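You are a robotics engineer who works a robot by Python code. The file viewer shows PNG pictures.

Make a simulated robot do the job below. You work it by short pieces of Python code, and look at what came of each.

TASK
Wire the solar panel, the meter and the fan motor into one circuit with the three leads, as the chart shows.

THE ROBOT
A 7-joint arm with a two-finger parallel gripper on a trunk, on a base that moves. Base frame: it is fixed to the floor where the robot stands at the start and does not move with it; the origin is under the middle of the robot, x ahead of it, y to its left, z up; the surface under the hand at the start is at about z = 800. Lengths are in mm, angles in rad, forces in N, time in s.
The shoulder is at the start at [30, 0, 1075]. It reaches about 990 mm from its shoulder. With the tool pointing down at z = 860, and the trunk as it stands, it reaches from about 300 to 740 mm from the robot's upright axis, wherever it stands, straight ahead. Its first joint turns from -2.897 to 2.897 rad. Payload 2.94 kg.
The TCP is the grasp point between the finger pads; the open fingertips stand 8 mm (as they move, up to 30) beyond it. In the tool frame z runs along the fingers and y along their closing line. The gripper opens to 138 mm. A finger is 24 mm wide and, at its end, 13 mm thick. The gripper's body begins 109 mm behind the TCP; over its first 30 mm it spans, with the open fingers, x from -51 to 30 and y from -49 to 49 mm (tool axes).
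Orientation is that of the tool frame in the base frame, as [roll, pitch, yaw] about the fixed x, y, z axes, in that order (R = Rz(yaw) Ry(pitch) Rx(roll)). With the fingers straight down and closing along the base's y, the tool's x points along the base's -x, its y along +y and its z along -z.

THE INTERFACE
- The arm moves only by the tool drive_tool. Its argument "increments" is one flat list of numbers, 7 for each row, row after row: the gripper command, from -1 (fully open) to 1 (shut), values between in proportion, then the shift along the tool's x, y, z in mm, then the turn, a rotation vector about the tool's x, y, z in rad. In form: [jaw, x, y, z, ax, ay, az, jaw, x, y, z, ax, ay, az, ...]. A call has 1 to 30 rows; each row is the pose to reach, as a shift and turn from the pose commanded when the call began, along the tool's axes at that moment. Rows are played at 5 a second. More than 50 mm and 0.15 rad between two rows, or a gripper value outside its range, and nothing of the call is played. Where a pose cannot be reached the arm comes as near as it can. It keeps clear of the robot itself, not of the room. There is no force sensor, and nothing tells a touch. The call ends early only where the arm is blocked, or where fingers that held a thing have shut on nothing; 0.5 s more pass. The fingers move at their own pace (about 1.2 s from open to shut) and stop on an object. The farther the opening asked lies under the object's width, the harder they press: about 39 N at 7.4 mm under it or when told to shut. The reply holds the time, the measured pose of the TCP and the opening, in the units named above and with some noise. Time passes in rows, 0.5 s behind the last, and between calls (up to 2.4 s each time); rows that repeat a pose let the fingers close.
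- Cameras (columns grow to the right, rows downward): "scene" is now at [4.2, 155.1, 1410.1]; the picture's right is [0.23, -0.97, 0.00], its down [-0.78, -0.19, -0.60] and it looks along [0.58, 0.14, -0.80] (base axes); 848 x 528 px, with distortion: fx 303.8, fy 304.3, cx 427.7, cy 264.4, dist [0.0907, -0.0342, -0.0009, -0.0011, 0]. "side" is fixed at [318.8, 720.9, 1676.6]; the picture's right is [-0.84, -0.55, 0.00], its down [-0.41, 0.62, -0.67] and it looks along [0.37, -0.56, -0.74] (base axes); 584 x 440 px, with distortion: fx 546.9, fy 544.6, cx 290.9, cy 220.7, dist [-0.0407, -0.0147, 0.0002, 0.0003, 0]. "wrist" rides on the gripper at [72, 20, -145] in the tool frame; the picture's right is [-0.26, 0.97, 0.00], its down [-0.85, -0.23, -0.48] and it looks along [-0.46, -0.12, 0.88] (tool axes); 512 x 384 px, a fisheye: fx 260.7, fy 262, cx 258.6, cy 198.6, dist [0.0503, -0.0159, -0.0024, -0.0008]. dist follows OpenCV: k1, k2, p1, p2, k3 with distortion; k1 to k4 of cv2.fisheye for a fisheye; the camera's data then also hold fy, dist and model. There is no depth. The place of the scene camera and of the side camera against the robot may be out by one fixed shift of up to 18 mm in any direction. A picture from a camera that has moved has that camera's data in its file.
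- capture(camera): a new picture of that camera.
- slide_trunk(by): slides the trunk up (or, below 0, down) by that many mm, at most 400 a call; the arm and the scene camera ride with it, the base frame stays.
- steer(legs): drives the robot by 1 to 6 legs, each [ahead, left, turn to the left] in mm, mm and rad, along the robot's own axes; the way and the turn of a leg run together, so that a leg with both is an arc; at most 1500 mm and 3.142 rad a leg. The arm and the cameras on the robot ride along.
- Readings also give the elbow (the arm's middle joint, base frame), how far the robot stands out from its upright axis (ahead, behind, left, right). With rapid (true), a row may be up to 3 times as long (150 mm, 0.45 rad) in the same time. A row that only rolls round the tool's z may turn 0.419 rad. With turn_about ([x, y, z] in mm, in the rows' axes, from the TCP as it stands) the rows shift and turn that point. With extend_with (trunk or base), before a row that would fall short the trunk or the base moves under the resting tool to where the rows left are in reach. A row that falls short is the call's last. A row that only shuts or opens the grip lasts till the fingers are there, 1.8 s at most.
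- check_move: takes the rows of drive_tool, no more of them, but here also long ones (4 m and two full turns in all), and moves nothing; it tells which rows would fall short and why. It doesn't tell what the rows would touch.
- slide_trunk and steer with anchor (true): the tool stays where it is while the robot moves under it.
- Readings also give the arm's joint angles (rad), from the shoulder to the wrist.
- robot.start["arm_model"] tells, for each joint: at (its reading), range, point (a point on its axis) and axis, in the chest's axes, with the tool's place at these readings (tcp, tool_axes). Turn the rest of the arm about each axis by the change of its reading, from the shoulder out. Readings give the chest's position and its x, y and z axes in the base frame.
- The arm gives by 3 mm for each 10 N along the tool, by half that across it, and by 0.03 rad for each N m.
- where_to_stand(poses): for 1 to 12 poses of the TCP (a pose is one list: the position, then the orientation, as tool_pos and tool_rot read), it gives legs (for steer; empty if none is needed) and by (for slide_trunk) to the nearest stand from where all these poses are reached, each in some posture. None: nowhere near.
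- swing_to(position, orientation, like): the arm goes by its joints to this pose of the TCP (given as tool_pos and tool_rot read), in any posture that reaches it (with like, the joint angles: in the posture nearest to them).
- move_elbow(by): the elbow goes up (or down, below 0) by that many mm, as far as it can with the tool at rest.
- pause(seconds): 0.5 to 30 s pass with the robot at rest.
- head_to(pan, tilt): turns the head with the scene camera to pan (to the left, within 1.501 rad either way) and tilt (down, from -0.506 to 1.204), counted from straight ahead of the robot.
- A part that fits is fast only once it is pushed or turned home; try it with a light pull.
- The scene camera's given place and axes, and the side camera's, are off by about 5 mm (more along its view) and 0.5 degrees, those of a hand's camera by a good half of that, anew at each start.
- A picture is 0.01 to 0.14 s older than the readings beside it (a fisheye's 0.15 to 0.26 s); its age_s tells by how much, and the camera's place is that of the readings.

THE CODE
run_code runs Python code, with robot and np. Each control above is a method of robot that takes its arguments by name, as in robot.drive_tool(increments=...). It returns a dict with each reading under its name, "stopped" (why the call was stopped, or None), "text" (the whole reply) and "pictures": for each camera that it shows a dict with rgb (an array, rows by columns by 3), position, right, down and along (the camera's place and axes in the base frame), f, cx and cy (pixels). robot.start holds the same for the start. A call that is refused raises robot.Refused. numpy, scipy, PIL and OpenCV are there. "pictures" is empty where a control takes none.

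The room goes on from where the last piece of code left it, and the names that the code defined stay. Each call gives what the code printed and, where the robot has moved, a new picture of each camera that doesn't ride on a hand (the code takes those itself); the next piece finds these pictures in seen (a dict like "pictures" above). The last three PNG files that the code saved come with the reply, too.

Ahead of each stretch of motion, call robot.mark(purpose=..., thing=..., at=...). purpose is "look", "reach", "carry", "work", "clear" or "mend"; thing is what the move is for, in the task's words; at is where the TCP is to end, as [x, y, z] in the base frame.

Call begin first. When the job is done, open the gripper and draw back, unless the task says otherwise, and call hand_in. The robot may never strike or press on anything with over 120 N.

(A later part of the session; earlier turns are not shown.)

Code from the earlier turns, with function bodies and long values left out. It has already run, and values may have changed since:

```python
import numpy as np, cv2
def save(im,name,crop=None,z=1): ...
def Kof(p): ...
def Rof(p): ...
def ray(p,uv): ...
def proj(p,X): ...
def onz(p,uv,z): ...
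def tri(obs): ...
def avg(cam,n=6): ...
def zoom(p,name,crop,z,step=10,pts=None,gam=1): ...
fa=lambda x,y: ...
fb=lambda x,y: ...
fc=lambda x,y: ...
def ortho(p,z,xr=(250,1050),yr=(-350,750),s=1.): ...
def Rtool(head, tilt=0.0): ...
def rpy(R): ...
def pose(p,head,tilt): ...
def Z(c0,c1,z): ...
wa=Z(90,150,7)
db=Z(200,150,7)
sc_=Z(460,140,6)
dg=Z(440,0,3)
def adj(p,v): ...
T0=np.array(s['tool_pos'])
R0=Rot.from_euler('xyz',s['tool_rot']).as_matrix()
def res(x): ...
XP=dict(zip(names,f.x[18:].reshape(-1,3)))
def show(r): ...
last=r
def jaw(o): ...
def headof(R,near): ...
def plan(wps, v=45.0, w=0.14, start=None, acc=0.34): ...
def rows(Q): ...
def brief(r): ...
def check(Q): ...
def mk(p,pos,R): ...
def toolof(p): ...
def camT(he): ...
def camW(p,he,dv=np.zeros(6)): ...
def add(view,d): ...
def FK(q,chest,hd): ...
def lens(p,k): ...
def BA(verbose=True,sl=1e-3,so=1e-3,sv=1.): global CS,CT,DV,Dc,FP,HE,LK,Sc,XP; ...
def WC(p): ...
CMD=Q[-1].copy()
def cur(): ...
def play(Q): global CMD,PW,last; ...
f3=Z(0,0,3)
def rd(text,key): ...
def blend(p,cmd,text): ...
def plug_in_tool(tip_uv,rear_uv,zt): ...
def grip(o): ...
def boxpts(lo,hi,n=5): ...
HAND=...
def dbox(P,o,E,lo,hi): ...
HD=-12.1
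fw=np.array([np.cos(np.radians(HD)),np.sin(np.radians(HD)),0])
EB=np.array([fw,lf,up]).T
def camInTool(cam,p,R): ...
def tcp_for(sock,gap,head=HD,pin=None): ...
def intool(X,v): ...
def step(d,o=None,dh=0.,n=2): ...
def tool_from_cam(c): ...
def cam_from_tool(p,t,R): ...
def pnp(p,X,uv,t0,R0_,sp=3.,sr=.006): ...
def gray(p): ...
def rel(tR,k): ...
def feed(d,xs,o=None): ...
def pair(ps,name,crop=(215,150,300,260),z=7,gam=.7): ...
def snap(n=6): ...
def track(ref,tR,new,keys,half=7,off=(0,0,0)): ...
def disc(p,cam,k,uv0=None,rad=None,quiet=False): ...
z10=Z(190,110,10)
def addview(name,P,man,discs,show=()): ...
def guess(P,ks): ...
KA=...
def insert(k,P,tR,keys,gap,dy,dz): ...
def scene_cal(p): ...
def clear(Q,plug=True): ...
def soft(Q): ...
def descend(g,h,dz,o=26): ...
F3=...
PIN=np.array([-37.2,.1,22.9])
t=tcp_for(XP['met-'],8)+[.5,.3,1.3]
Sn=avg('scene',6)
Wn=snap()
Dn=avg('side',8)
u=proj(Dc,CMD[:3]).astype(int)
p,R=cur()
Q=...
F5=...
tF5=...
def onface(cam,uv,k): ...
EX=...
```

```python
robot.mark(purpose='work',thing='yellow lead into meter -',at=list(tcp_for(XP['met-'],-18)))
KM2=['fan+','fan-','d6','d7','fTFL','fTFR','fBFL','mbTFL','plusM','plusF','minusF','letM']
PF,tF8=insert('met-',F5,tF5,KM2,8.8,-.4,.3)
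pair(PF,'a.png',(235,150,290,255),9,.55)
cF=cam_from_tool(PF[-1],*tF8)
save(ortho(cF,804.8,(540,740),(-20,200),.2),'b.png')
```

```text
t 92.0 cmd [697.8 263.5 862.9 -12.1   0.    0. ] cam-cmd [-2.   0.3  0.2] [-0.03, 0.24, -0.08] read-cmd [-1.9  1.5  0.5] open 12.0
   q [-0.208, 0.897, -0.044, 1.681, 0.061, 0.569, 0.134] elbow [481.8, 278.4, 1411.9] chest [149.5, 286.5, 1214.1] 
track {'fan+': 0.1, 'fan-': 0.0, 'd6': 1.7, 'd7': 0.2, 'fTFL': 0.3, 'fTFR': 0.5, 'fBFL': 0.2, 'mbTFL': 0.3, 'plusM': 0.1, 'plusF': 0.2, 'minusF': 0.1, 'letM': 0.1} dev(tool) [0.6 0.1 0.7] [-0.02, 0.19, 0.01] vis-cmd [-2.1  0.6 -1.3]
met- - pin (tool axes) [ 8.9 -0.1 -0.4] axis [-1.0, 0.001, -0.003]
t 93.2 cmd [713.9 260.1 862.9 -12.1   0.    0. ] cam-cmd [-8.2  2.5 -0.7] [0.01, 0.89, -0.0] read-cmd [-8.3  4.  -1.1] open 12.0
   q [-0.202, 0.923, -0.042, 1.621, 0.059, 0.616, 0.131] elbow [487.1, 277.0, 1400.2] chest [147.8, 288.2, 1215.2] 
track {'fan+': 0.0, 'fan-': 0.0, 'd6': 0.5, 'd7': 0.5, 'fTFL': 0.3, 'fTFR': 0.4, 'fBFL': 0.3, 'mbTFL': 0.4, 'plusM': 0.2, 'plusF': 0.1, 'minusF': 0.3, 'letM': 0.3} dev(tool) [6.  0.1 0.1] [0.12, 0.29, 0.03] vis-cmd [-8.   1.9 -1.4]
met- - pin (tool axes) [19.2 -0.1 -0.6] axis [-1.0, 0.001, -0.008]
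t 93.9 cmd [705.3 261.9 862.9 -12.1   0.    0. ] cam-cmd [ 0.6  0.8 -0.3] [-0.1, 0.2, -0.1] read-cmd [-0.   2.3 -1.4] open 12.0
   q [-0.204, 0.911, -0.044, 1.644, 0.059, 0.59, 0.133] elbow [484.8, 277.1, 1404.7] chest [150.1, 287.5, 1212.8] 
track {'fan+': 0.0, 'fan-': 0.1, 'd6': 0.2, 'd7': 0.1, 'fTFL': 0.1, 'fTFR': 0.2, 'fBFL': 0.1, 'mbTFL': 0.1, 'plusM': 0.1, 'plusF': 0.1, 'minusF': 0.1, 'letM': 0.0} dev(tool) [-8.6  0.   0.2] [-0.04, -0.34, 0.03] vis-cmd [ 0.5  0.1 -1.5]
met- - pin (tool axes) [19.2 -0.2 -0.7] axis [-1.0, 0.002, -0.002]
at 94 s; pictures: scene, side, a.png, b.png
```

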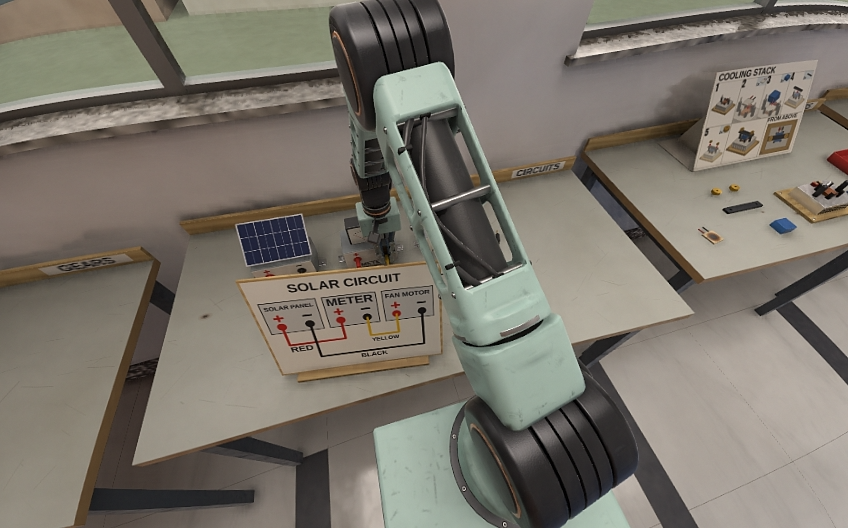

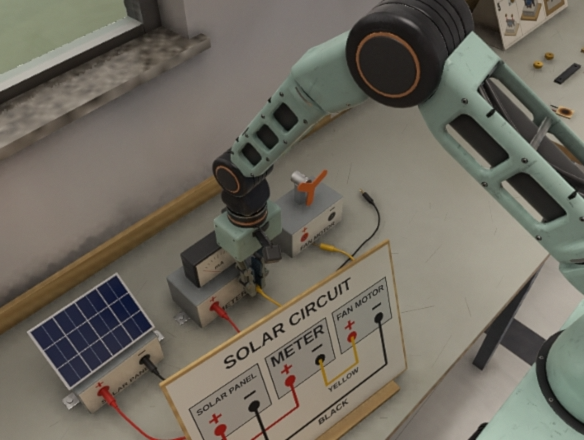

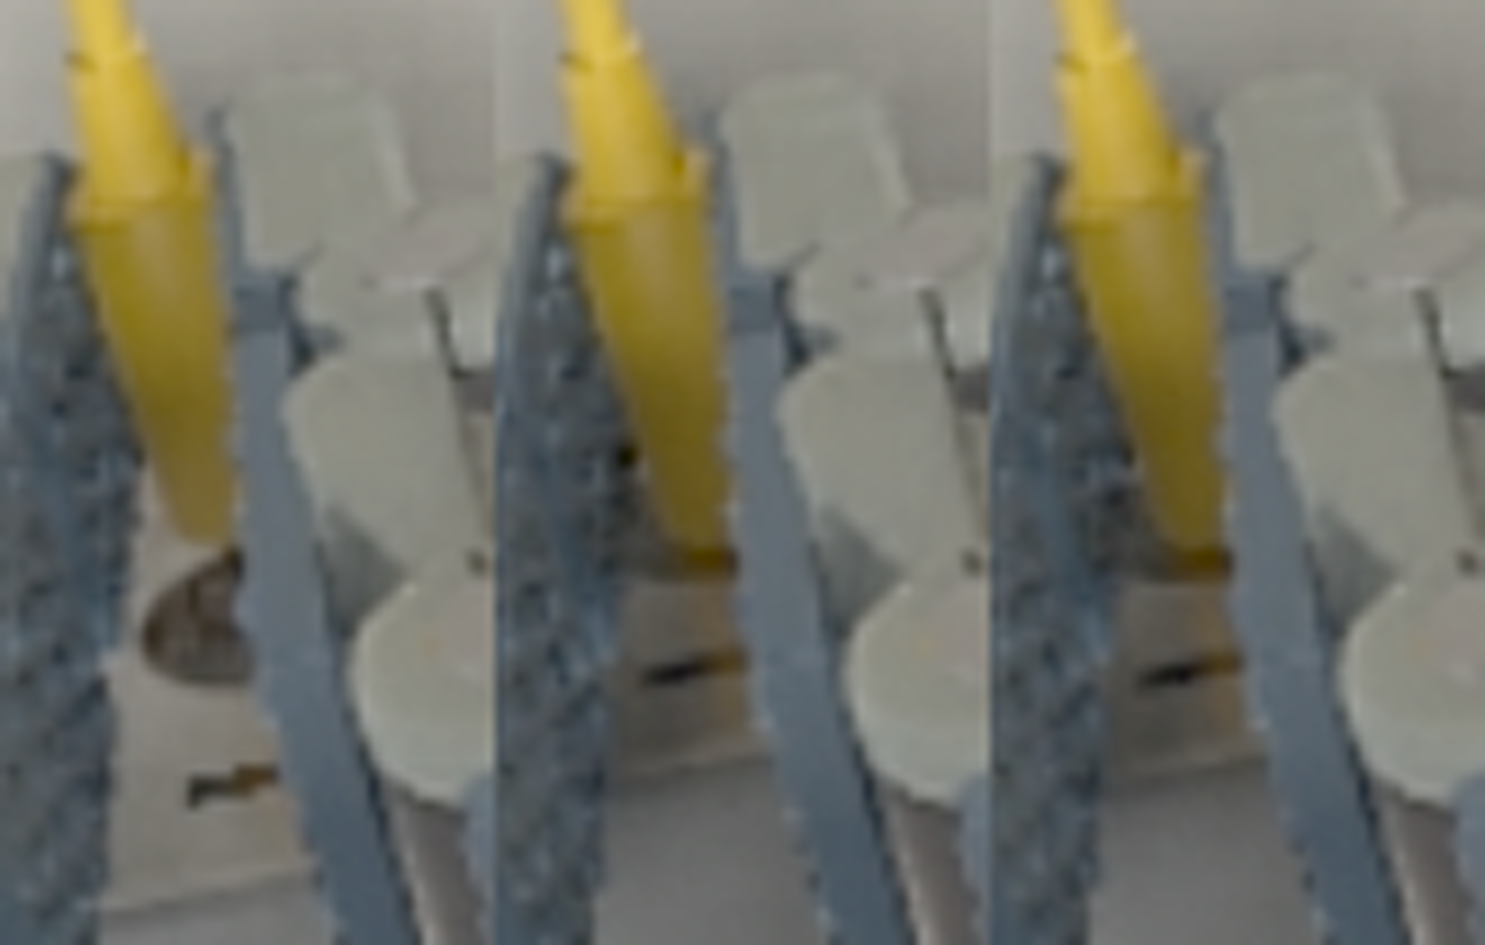

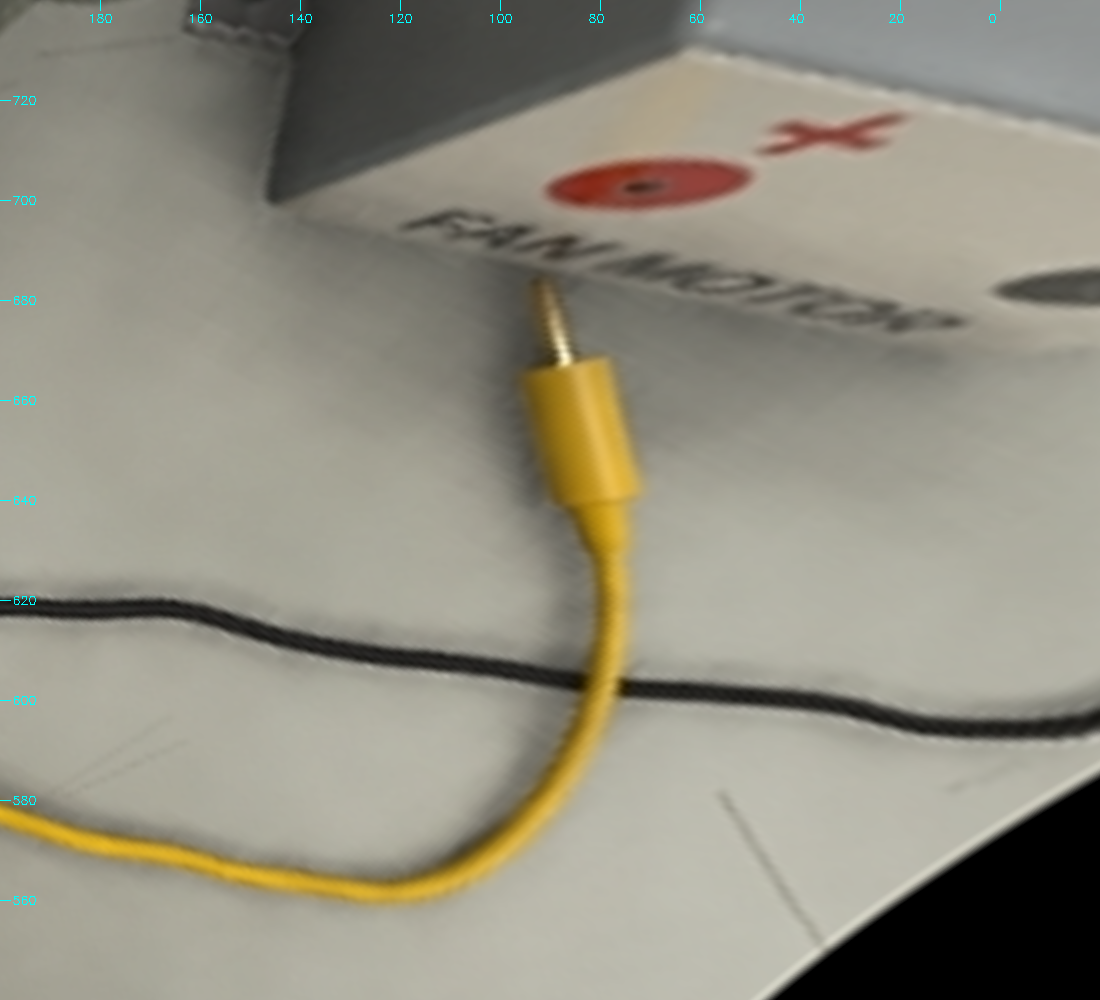

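```python
Dt=camInTool(Dc,T0,R0)
def onx(cam,uv,x):
    o,dd=ray(cam,uv);return o+dd*(x-o[0])/dd[0]
print('black box',[onx(Dt,dg(*q_),-51) for q_ in[(183,413),(205,330),(240,287)]],'body',onx(Dt,dg(213,497),-30))
o=(XP['fan+']+XP['fan-'])/2
for n_,ob in dict(L=[(Dc,db(703,258)),(Sc,sc_(324,76)),(CS['W'],wa(1073,1091))],R=[(Dc,db(876,150)),(Sc,sc_(480,131)),(CS['W'],wa(878,1075))],D=[(Dc,db(762,372)),(Sc,sc_(349,217)),(CS['W'],wa(1010,962))]).items():
    X,e_=tri(ob);print(n_,X,(X-o)@EB,e_)
```

```text
black box [array([ -51. ,    5.8, -114.3]), array([ -51. ,   17.5, -155.5]), array([ -51. ,  -27.7, -144.8])] body [ -30.    33.4 -108. ]
L [712.1  97.5 956.1] [ 22.5  30.7 117.1] [0.2 0.4 0.5]
R [696.5  34.4 951.7] [ 20.4 -34.3 112.7] [1.7 1.  0.7]
D [707.7  72.8 895.8] [23.3  5.6 56.8] [1.5 0.4 1.4]
at 94 s; pictures: none, as the robot has not moved
```

```python
TL=8.;M=Rtool(0,0).T@Rtool(0,TL)   # tool axes in the level frame
HAND=np.vstack([HAND[:375],boxpts((-52,-20,-190),(-30,20,-113)),HAND[500:]])
PINL=np.array([-41.5,0,24.6]);PIN=M.T@PINL
tp=np.array([685,92,804.8]);hy=13.;gy=tp+Rtool(hy)[:,0]*41.5;print(gy)
q=CMD.copy();q[4]=30
Q=soft(plan([(698,261,894,-12,30,1),(660,170,895,0,30,5),(gy[0]-1,gy[1]+12,868,hy-1,28,TL),(gy[0],gy[1],852,hy,28,TL)],v=32,start=q));c_=clear(Q,False);check(Q)
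clear(np.array([[gy[0],gy[1],830,hy,24,TL]]),False)
if c_>4:
    robot.mark(purpose='clear',thing='yellow lead',at=[698,261,894])
    grip(30)
    robot.mark(purpose='reach',thing='yellow lead',at=[gy[0],gy[1],830])
    play(Q);G1=PW;G1['text']=last['text']
    guess(G1,KA+['s2','s3','s4','s5','kt','ku','ki','kj','kg','kh','s1'])
    zoom(G1,'a.png',(0,0,512,384),3,20)
    zoom(G1,'b.png',(190,110,330,230),10)
```

```text
[644.6  82.7 804.8]
clear {'chart': 45, 'fan': 11, 'met': 6, 'sol': 151}
12 every row is in reach
clear {'chart': 123, 'fan': 12, 'met': 122, 'sol': 336}
t 94.7 cmd [705.3 261.9 862.9 -12.1  30.    0. ] cam-cmd [-0.   0.2  0.4] [-0.02, 0.17, -0.07] read-cmd [0.8 1.2 0.8] open 30.3
   q [-0.204, 0.909, -0.044, 1.644, 0.059, 0.592, 0.133] elbow [484.3, 278.7, 1407.4] chest [149.8, 287.6, 1212.9] 
t 97.2 cmd [644.6  82.7 852.   13.   28.    8. ] cam-cmd [ 0.2 -0.6  0.5] [-0.06, 0.18, -0.34] read-cmd [ 1.4 -0.6  0. ] open 27.2
   q [0.374, 0.867, 0.168, 1.836, -0.122, 0.342, -0.586] elbow [429.9, 122.8, 1421.4] chest [149.8, 287.6, 1212.9] 
{'met+': [1451, 748], 'met-': [1320, 744], 'fan+': [888, 714], 'fan-': [561, 677], 'd6': [1481, 437], 'd7': [1441, 489], 'mbTFR': [1294, 827], 'mbTBL': [1407, 943], 'fTFL': [1047, 830], 'fTFR': [393, 767], 'fBFL': [976, 637], 'fTBL': [929, 996], 's4': [423, 21], 's5': [596, 223], 'kt': [234, 325], 'ku': [290, 299], 'ki': [30, 223], 'kj': [131, 178]}
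at 97 s; pictures: scene, side, a.png, b.png
```

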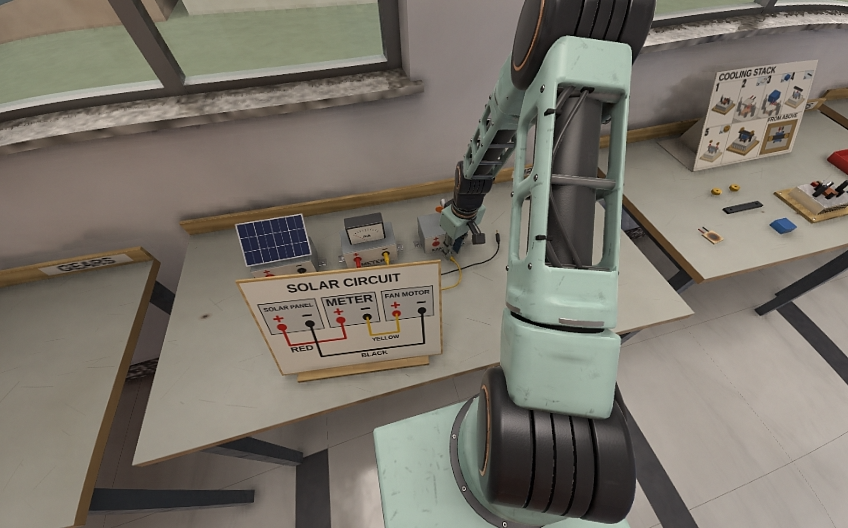

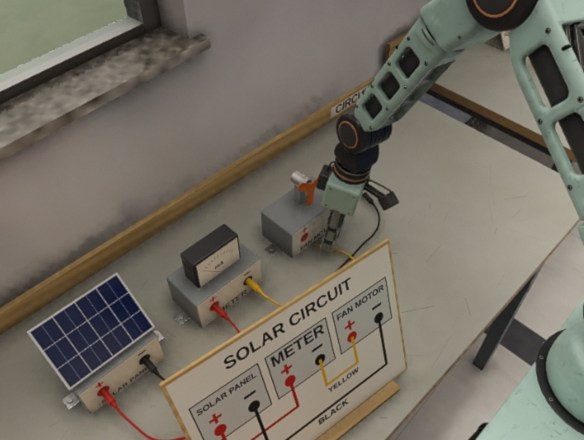

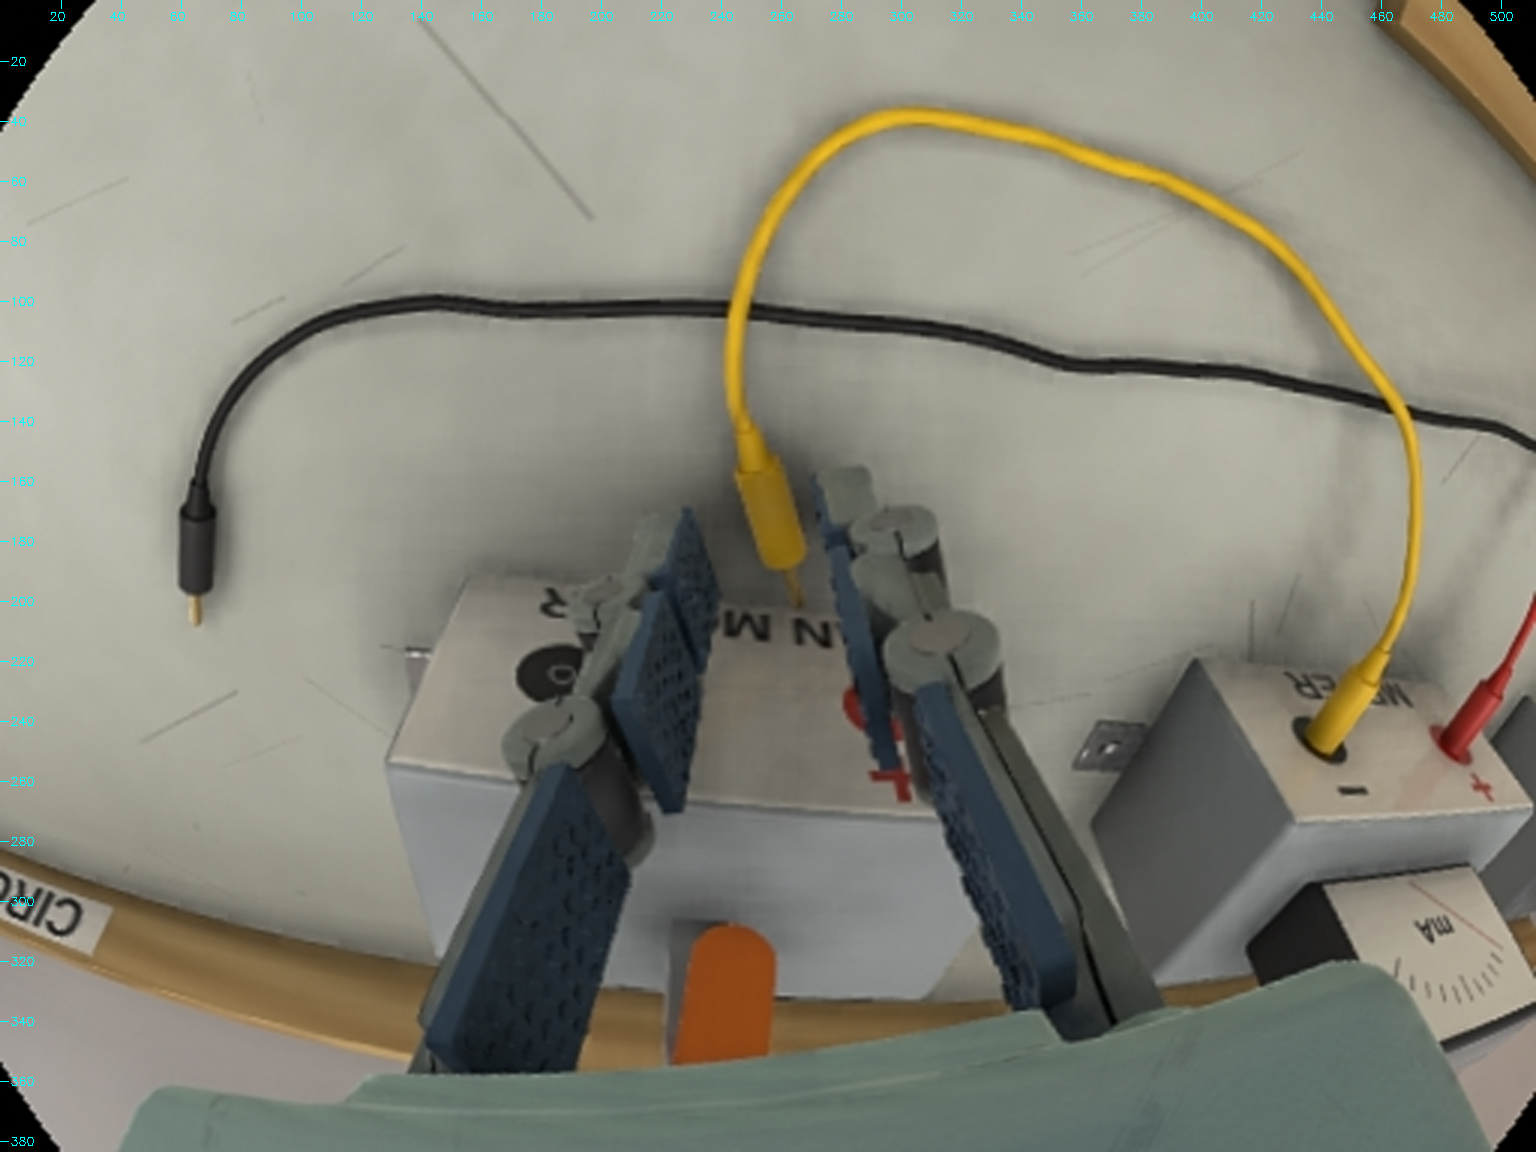

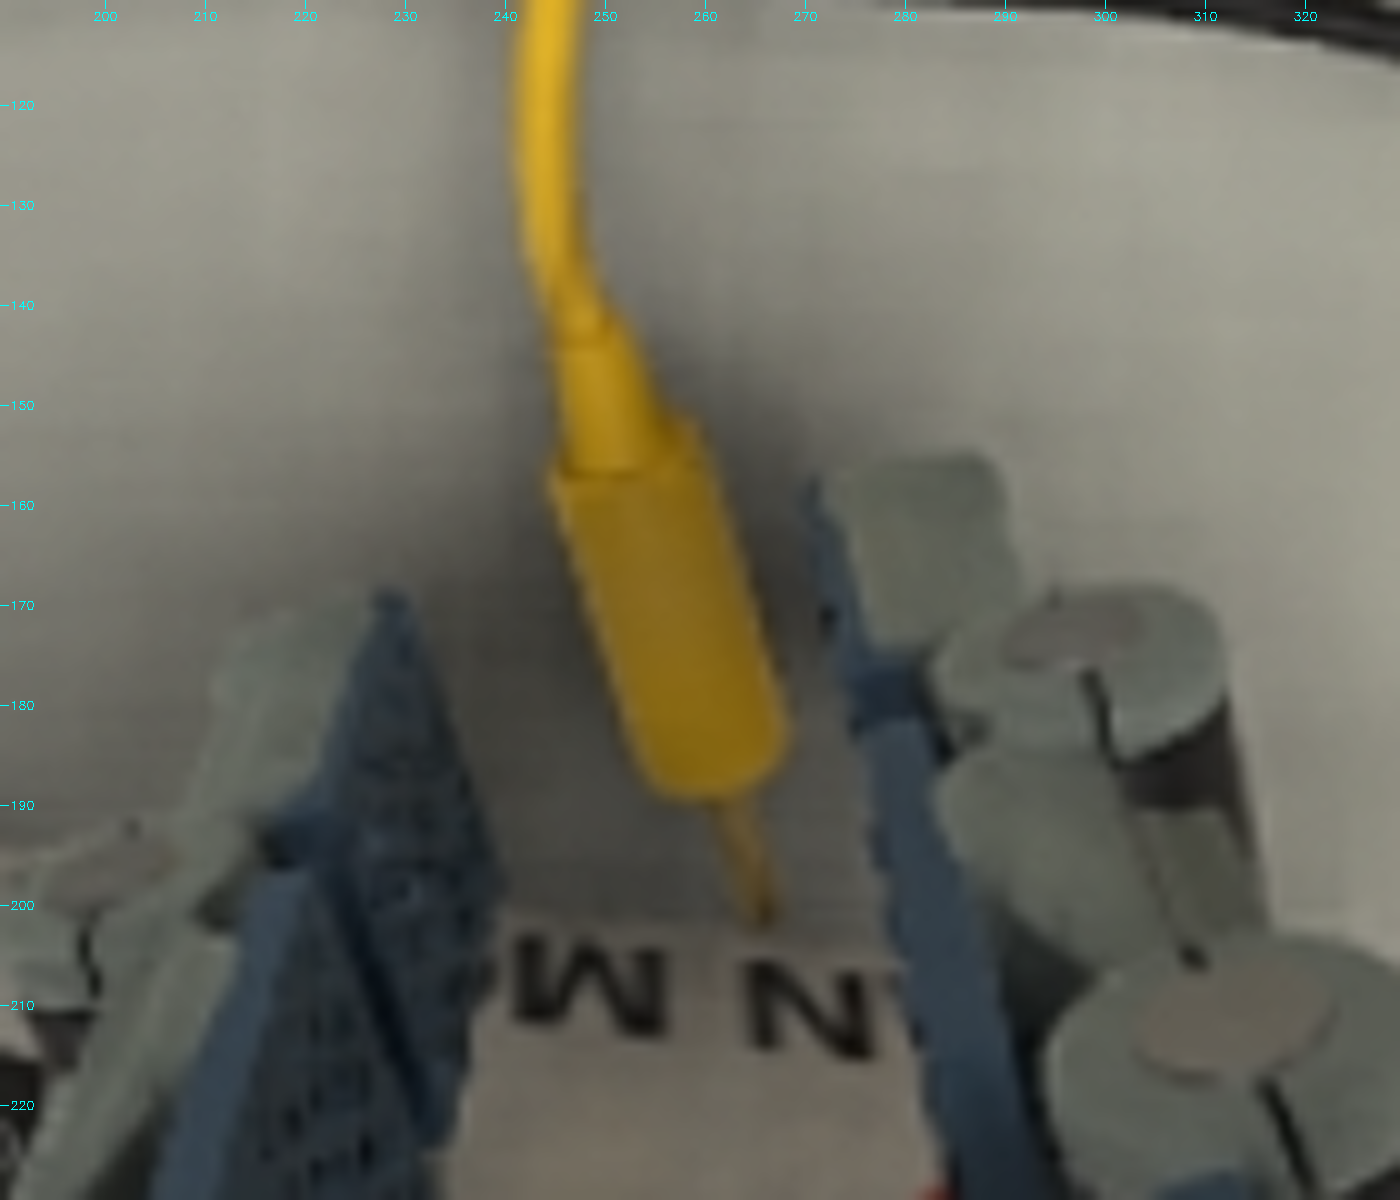

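```python
tG1=addview('G1',G1,{'met-':(1320,740),'fan-':(561,674),'d6':(1480,433),'d7':(1441,486),'mbTFR':(1293,822),'fTFR':(385,764),'s4':(419,19),'s5':(594,219),'kt':(231,324),'ku':(287,297),'ki':(26,224),'kj':(129,178)},['met-','fan-'])
cG=CS['G1'];ZP=XP['d6'][2]+6
def fo(x,y): return proj(cF,[740-x*0+(-y*.2),200-x*.2,804.8])
for n_,a_,b_ in [('tip',(539,274),(768,931)),('front',(567,367),(716,765)),('rear',(599,498),(624,456)),('cone',(610,555),(584,328))]:
    print(n_,tri([(cF,fo(*a_)),(cG,z10(*b_))]),onz(cG,z10(*b_),ZP))
print(ZP,tG1[0])
print('black',onz(cG,f3(195,627),ZP),onz(cG,f3(198,513),ZP))
```

```text
disc met- n 30 r 11.08 rms 0.09 off [-0.  -0.1 -0.2]
 disc fan- n 22 r 11.07 rms 0.06 off [-0.   0.5 -0.1]
res {'fan-': 0.5, 'fTFR': 0.8, 'met-': 0.1, 's4': 0.1, 's5': 0.3, 'ki': 0.4, 'kj': 0.2, 'kt': 0.0, 'ku': 0.1, 'd6': 0.0, 'd7': 0.4, 'mbTFR': 0.4}
HE [-2.37, 1.32, 8.38] vis-cmd [1.  0.1 0.2] table 798.7
tip (array([685.1,  92.4, 804.8]), array([0.2, 0.2])) [685.   92.4 804.7]
front (array([666.6,  88.6, 806.9]), array([0.3, 0.3])) [668.4  88.6 804.7]
rear (array([640.2,  82.6, 806.7]), array([0.3, 0.3])) [640.9  82.6 804.7]
cone (array([629.3,  80.4, 807. ]), array([0.2, 0.2])) [630.5  80.3 804.7]
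804.6755914612145 [645.5  82.8 852.2]
black [ 680.5 -102.8  804.7] [640.1 -79.9 804.7]
at 97 s; pictures: none, as the robot has not moved
```

```python
def grasp_rows(tip,rear,tR,below=24.8,o=22):
    dd=tip-rear;dd[2]=0;dd/=np.linalg.norm(dd);h=np.degrees(np.arctan2(dd[1],dd[0]))
    tgt=tip-dd*41.5;tgt[2]=ZP+below
    hv=headof(tR[1],CMD[3]);q1=CMD.copy();q1[:3]+=tgt-tR[0];q1[3]+=h-hv;q1[4]=o;Q=[]
    for a_,b_ in((.6,.3),(1,.7),(1,.96),(1,1)):
        q=CMD+(q1-CMD)*a_;q[2]=CMD[2]+(q1[2]-CMD[2])*b_;Q.append(q)
    print(q1);return np.array(Q)
Q=grasp_rows(np.array([685.1,92.4,804.8]),np.array([640.3,82.6,806]),tG1,25.4)
if clear(Q,False)>4:
    play(Q);G2=PW
    grip(0);G3=PW
    KG=['met-','d7','mbTFR','fTFR','s5','kt','ku','kj','met+']
    tG3=track(G1,tG1,G3,KG);print('axis below',tG3[0][2]-ZP,'tip in tool',tG3[1].T@(np.array([685.1,92.4,804.5])-tG3[0]))
    pair([G2,G3],'a.png',(235,150,290,235),12)
def frontv(pin,ax):
    th=np.linspace(0,2*np.pi,90);n=np.cross(ax,[0,1,0]);P=pin-ax*18.2+6*(np.cos(th)[:,None]*[0,1,0]+np.sin(th)[:,None]*n)
    return (proj(CT,P)[:,1].max()-150+.5)*12
print('red2 (750)',frontv(np.array([-38.3,.2,23.]),np.array([-1.,0,0])),'black(712)',frontv(np.array([-36.5,.2,24.]),np.array([-1.,0,0])),'yel(735)',frontv(np.array([-36.2,0,22.2]),np.array([-1.,0,0])))
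print('now',frontv(tG3[1].T@(np.array([685.1,92.4,804.5])-tG3[0]),M.T@[-1,0,0]))
```

```text
[643.6  83.4 829.8  12.7  22.    8. ]
clear {'chart': 121, 'fan': 12, 'met': 122, 'sol': 336}
t 98.4 cmd [643.6  83.4 829.8  12.7  22.    8. ] cam-cmd [-0.  -1.5  1.5] [-0.13, 0.1, -0.02] read-cmd [ 0.4 -0.1  1.2] open 22.0
   q [0.367, 0.918, 0.157, 1.822, -0.129, 0.304, -0.585] elbow [441.3, 122.1, 1405.2] chest [149.6, 287.6, 1213.0] 
t 99.4 cmd [643.6  83.4 829.8  12.7   0.    8. ] cam-cmd [-0.1 -1.1  0.9] [-0.07, 0.14, -0.01] read-cmd [0.2 0.2 0.7] open 11.7
   q [0.367, 0.92, 0.159, 1.822, -0.129, 0.304, -0.585] elbow [441.3, 122.1, 1405.2] chest [149.8, 287.6, 1212.9] 
track {'met-': 0.5, 'mbTFR': 0.4, 'fTFR': 0.1, 's5': 0.1, 'kt': 0.3, 'ku': 0.3, 'kj': 0.2, 'met+': 0.1} dev(tool) [ 0.6 -0.2  1.4] [-0.13, 0.21, -0.33] vis-cmd [ 0.6 -0.2 -1.2]
axis below 23.92256523904166 tip in tool [-38.4  -0.1  29.5]
red2 (750) 747.922010913569 black(712) 712.8128738751749 yel(735) 725.3562637422979
now 728.594125654981
at 99 s; pictures: scene, side, a.png
```

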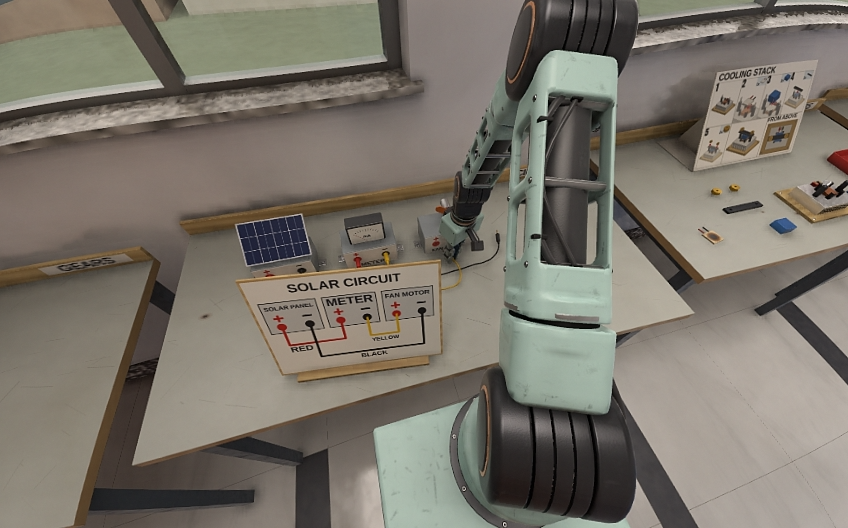

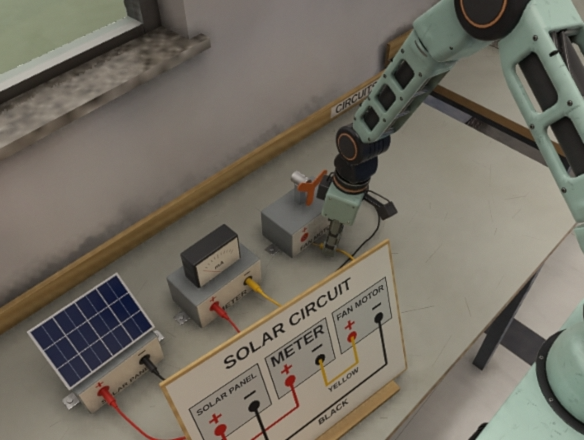

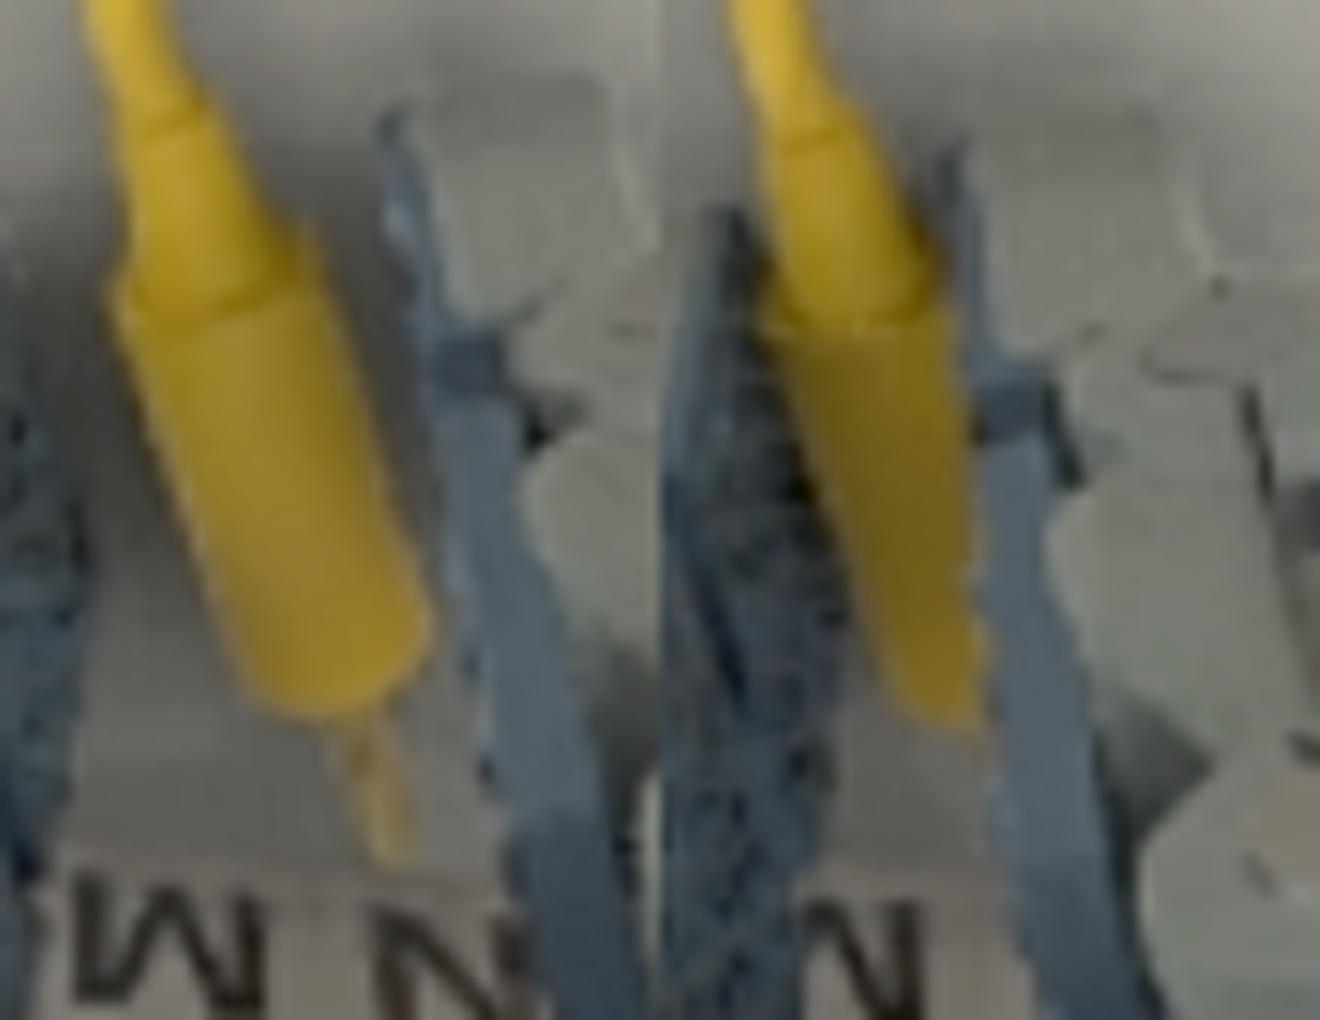

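```python
PIN=np.array([-38.1,0,29.4])
def tcp_for(sock,gap): return sock-fw*gap-Rtool(HD,TL)@PIN
def feed(d,xs,o=None):
    R=Rtool(CMD[3],0);Q=[]
    for x in xs:
        q=CMD.copy();q[:3]=CMD[:3]+R@np.array([-x,d[1],d[2]]);Q.append(q)
    return np.array(Q)
def rel(tR,k):
    t,R=tR;d=Rtool(HD,0).T@(XP[k]-t-R@PIN);print(k,'- pin (level axes)',d,'axis',np.round(M@R.T@fw,3).tolist());return d
t=tcp_for(XP['fan+'],8)+[.3,0,1.2];print(t)
robot.mark(purpose='carry',thing='yellow lead',at=list(t))
Q=soft(plan([(639,92,845,6,0,TL),(641,113,861,-8,0,TL),(*t,HD,0,TL)],v=16))
print([((q[:3]+Rtool(q[3],q[5])@PIN-XP['fan+'])@EB).round(1).tolist() for q in Q]);clear(Q,False)
play(Q);G4=PW;G4['text']=last['text']
guess(G4,KA+['s4','s5','kt','ku','mbTFL'])
zoom(G4,'a.png',(0,0,512,384),3,20)
pair([G3,G4],'b.png',(235,150,290,255),9)
Dn=avg('side',8);zoom(Dn,'c.png',(280,210,340,270),14)
```

```text
[643.5 122.  864.1]
[[-5.0, -19.8, -29.0], [-7.5, -18.3, -21.1], [-8.0, -14.0, -11.2], [-8.3, -8.5, -3.8], [-8.2, -3.1, -0.1], [-7.8, -0.6, 0.9], [-7.7, -0.1, 1.1], [-7.7, 0.1, 1.2]]
clear {'chart': 50, 'fan': 18, 'met': 92, 'sol': 307}
t 101.3 cmd [643.5 122.  864.1 -12.1   0.    8. ] cam-cmd [-0.7 -1.  -0.4] [0.05, 0.07, 0.12] read-cmd [-1.6  0.8 -0.3] open 11.7
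   q [0.134, 0.799, 0.002, 1.932, 0.068, 0.276, -0.195] elbow [444.5, 187.2, 1441.7] chest [149.9, 287.6, 1212.9] 
{'met+': [1514, 506], 'met-': [1328, 560], 'fan+': [811, 690], 'fan-': [536, 746], 'd6': [1388, 150], 'd7': [1370, 226], 'mbTFR': [1289, 671], 'fTFL': [971, 760], 'fTFR': [414, 859], 'fBFL': [914, 580], 'fTBL': [989, 935], 's4': [218, 306], 's5': [407, 387], 'kt': [223, 567], 'ku': [247, 534]}
at 101 s; pictures: scene, side, a.png, b.png, c.png
```

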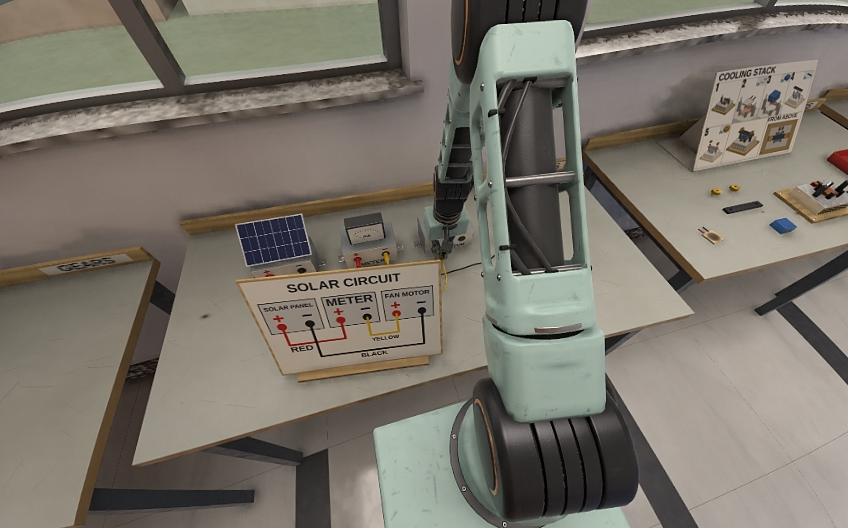

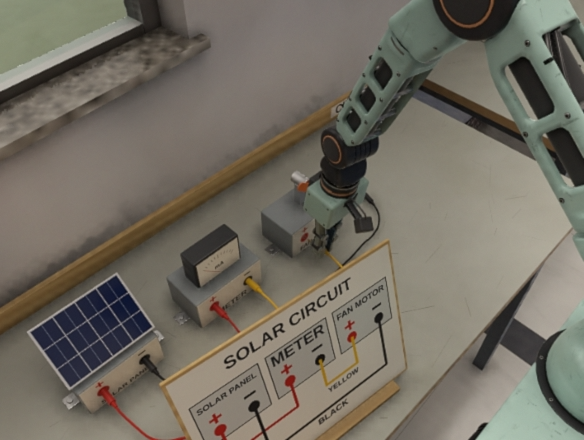

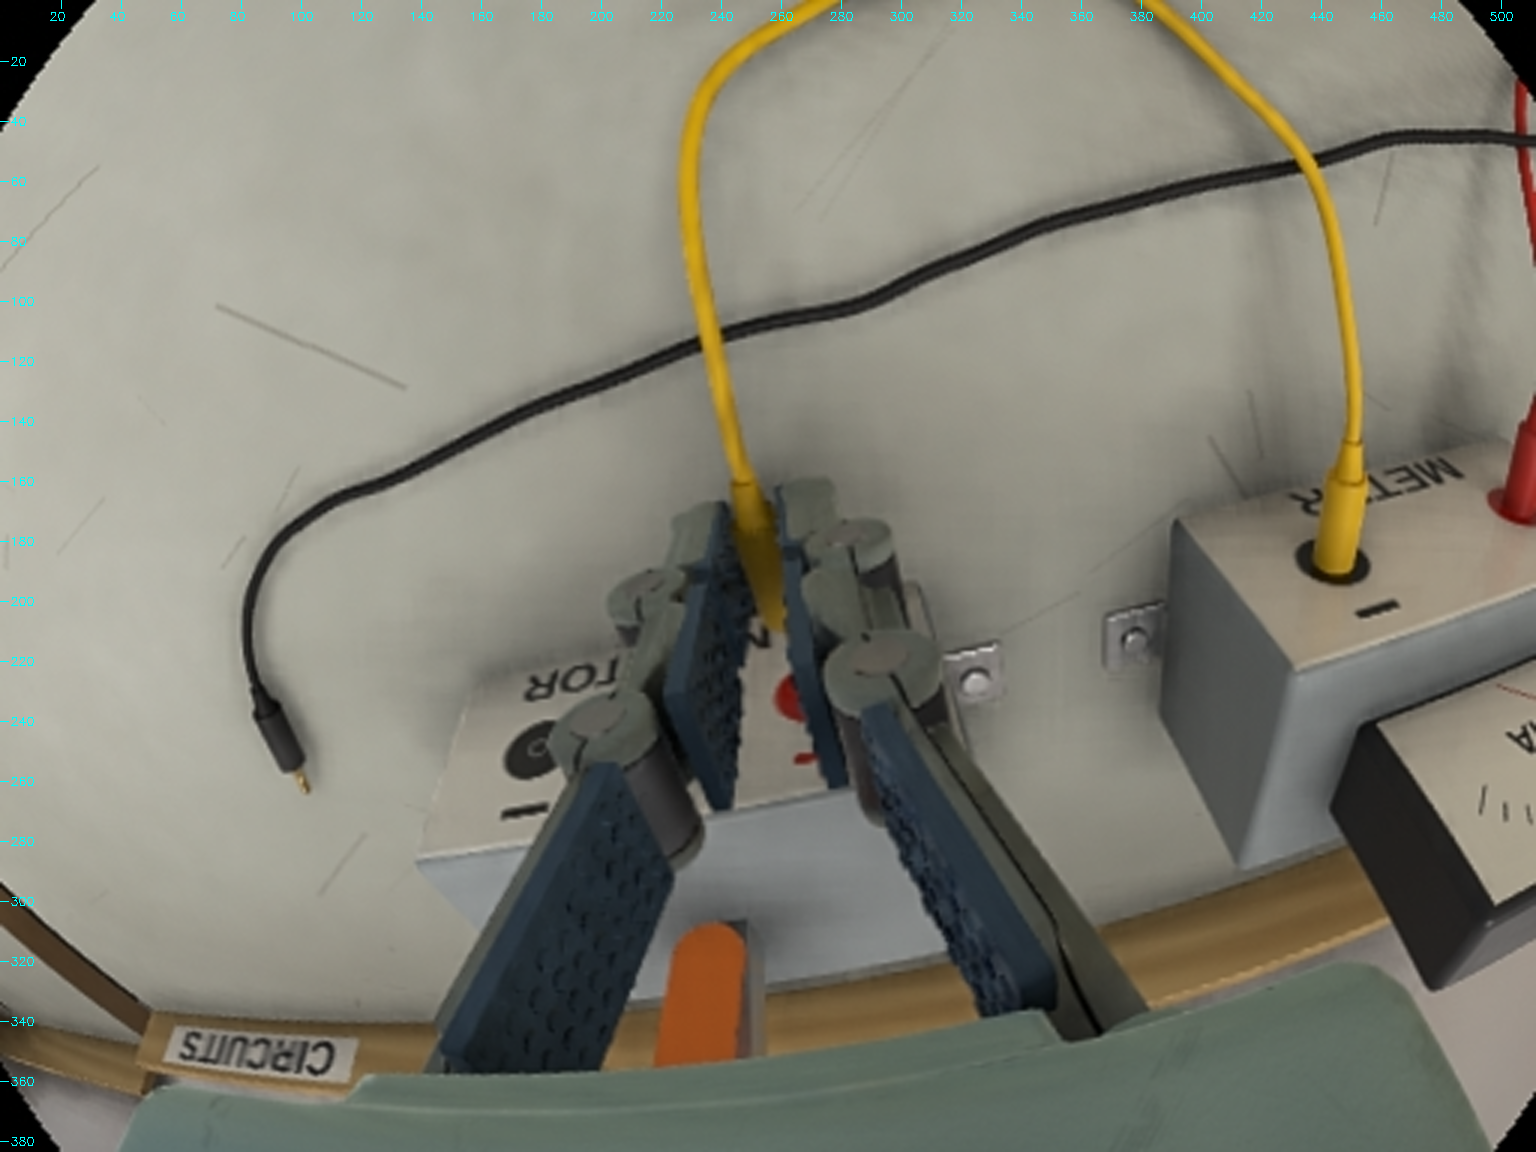

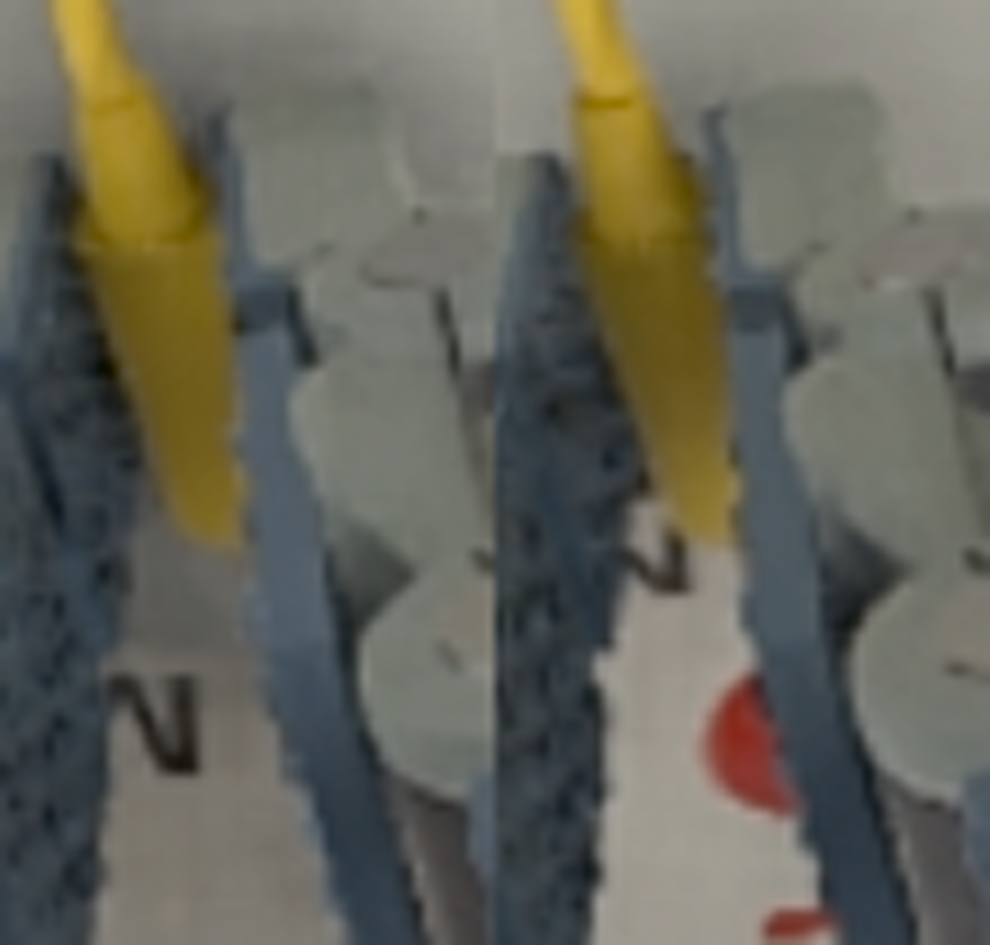

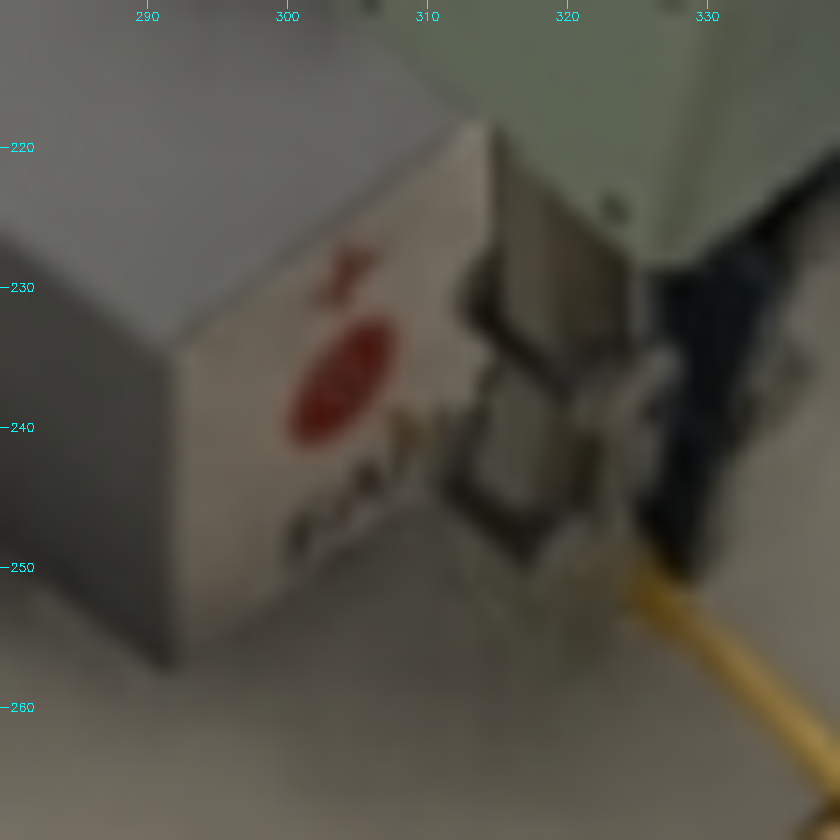

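```python
tG4=addview('G4',G4,{'met-':(1333,561),'fan-':(539,749),'d7':(1376,227),'mbTFR':(1295,672),'fTFR':(415,860),'s4':(216,305),'s5':(408,388),'kt':(222,569),'ku':(246,535)},['met-','fan-'],['fan+','fan-'])
print(disc(G4,CS['G4'],'fan+',rad=11.07),proj(CS['G4'],XP['fan+']))
d=rel(tG4,'fan+')
pw=tG4[0]+tG4[1]@PIN
print('side pred pin',(proj(Dc,pw)-[280,210]+.5)*14,'sock',(proj(Dc,XP['fan+'])-[280,210]+.5)*14)
cG=CS['G4']
XP.update(minusM=onface(cG,f3(1378,609),'met-'),minusF=onface(cG,f3(524,812),'fan-'),letR=onface(cG,f3(541,686),'fan-'),tabM=onz(cG,f3(1104,672),801),mBFR=onz(cG,f3(1176,518),798.7))
```

```text
disc met- n 30 r 11.08 rms 0.10 off [-0.  -0.1 -0.1]
 disc fan- n 32 r 11.06 rms 0.07 off [-0.   0.   0.1]
res {'fan-': 0.2, 'fTFR': 0.5, 'met-': 0.1, 's4': 0.3, 's5': 0.3, 'kt': 0.2, 'ku': 0.1, 'd7': 0.3, 'mbTFR': 0.2}
HE [-2.33, 1.27, 8.39] vis-cmd [-0.8 -0.9 -1.2] table 798.9
fan+ [692.  111.6 839.2]
fan- [675.3  33.3 838.8]
 disc fan+ n 18 r 11.07 rms 0.09 off [-0.   0.1 -0.3]
[271.6 229.8] [271.5 230.1]
fan+ - pin (level axes) [-8.3  1.  -0.1] axis [-1.0, -0.001, 0.001]
side pred pin [393.  408.2] sock [345.9 380.2]
at 101 s; pictures: none, as the robot has not moved
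```

```python
robot.mark(purpose='work',thing='yellow lead into fan motor +',at=list(tcp_for(XP['fan+'],-18)))
clear(feed([0,1,0],[27]),False)
KG2=['met-','met+','fan-','mbTFR','fTFR','s4','s5','minusM','minusF','letR','tabM','mBFR']
PG,tG8=insert('fan+',G4,tG4,KG2,8.2,.9,0.)
pair(PG,'a.png',(235,150,290,255),9,.6)
cF=cam_from_tool(PG[-1],*tG8)
save(ortho(cF,804.9,(560,740),(-160,60),.2),'b.png')
```

```text
clear {'chart': 74, 'fan': 7, 'met': 85, 'sol': 303}
t 102.6 cmd [661.5 119.1 864.1 -12.1   0.    8. ] cam-cmd [-3.2 -0.   0.8] [0.2, 0.33, 0.04] read-cmd [-2.9  0.4  1.5] open 11.7
   q [0.124, 0.822, -0.003, 1.869, 0.066, 0.321, -0.187] elbow [451.8, 189.8, 1432.9] chest [149.2, 287.2, 1214.5] 
track {'met-': 0.2, 'mbTFR': 0.3, 's4': 0.1, 's5': 0.1, 'minusM': 0.1, 'minusF': 0.2, 'letR': 0.0, 'tabM': 0.5, 'mBFR': 0.6} dev(tool) [ 3.2  0.5 -0.8] [0.04, 0.27, -0.02] vis-cmd [-3.9  0.3 -0.8]
fan+ - pin (level axes) [ 6.5 -0.4  0.1] axis [-1.0, -0.001, -0.004]
t 104.1 cmd [677.5 115.6 864.1 -12.1   0.    8. ] cam-cmd [-8.7  0.6 -0.9] [0.23, 0.88, -0.16] read-cmd [-8.6  1.8  0.6] open 11.7
   q [0.115, 0.845, -0.01, 1.813, 0.066, 0.363, -0.178] elbow [455.1, 189.6, 1427.4] chest [149.0, 286.9, 1213.3] 
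track {'met-': 0.2, 'fan-': 0.1, 'mbTFR': 0.1, 'fTFR': 0.2, 's4': 0.1, 's5': 0.1, 'minusM': 0.1, 'minusF': 0.3, 'letR': 0.2, 'mBFR': 0.1} dev(tool) [ 5.3 -0.  -0.7] [0.09, 0.56, 0.1] vis-cmd [-9.1  1.4 -0.9]
fan+ - pin (level axes) [17.4 -0.2 -0.4] axis [-1.0, 0.001, -0.014]
NOT HOME
at 104 s; pictures: scene, side, a.png, b.png
```

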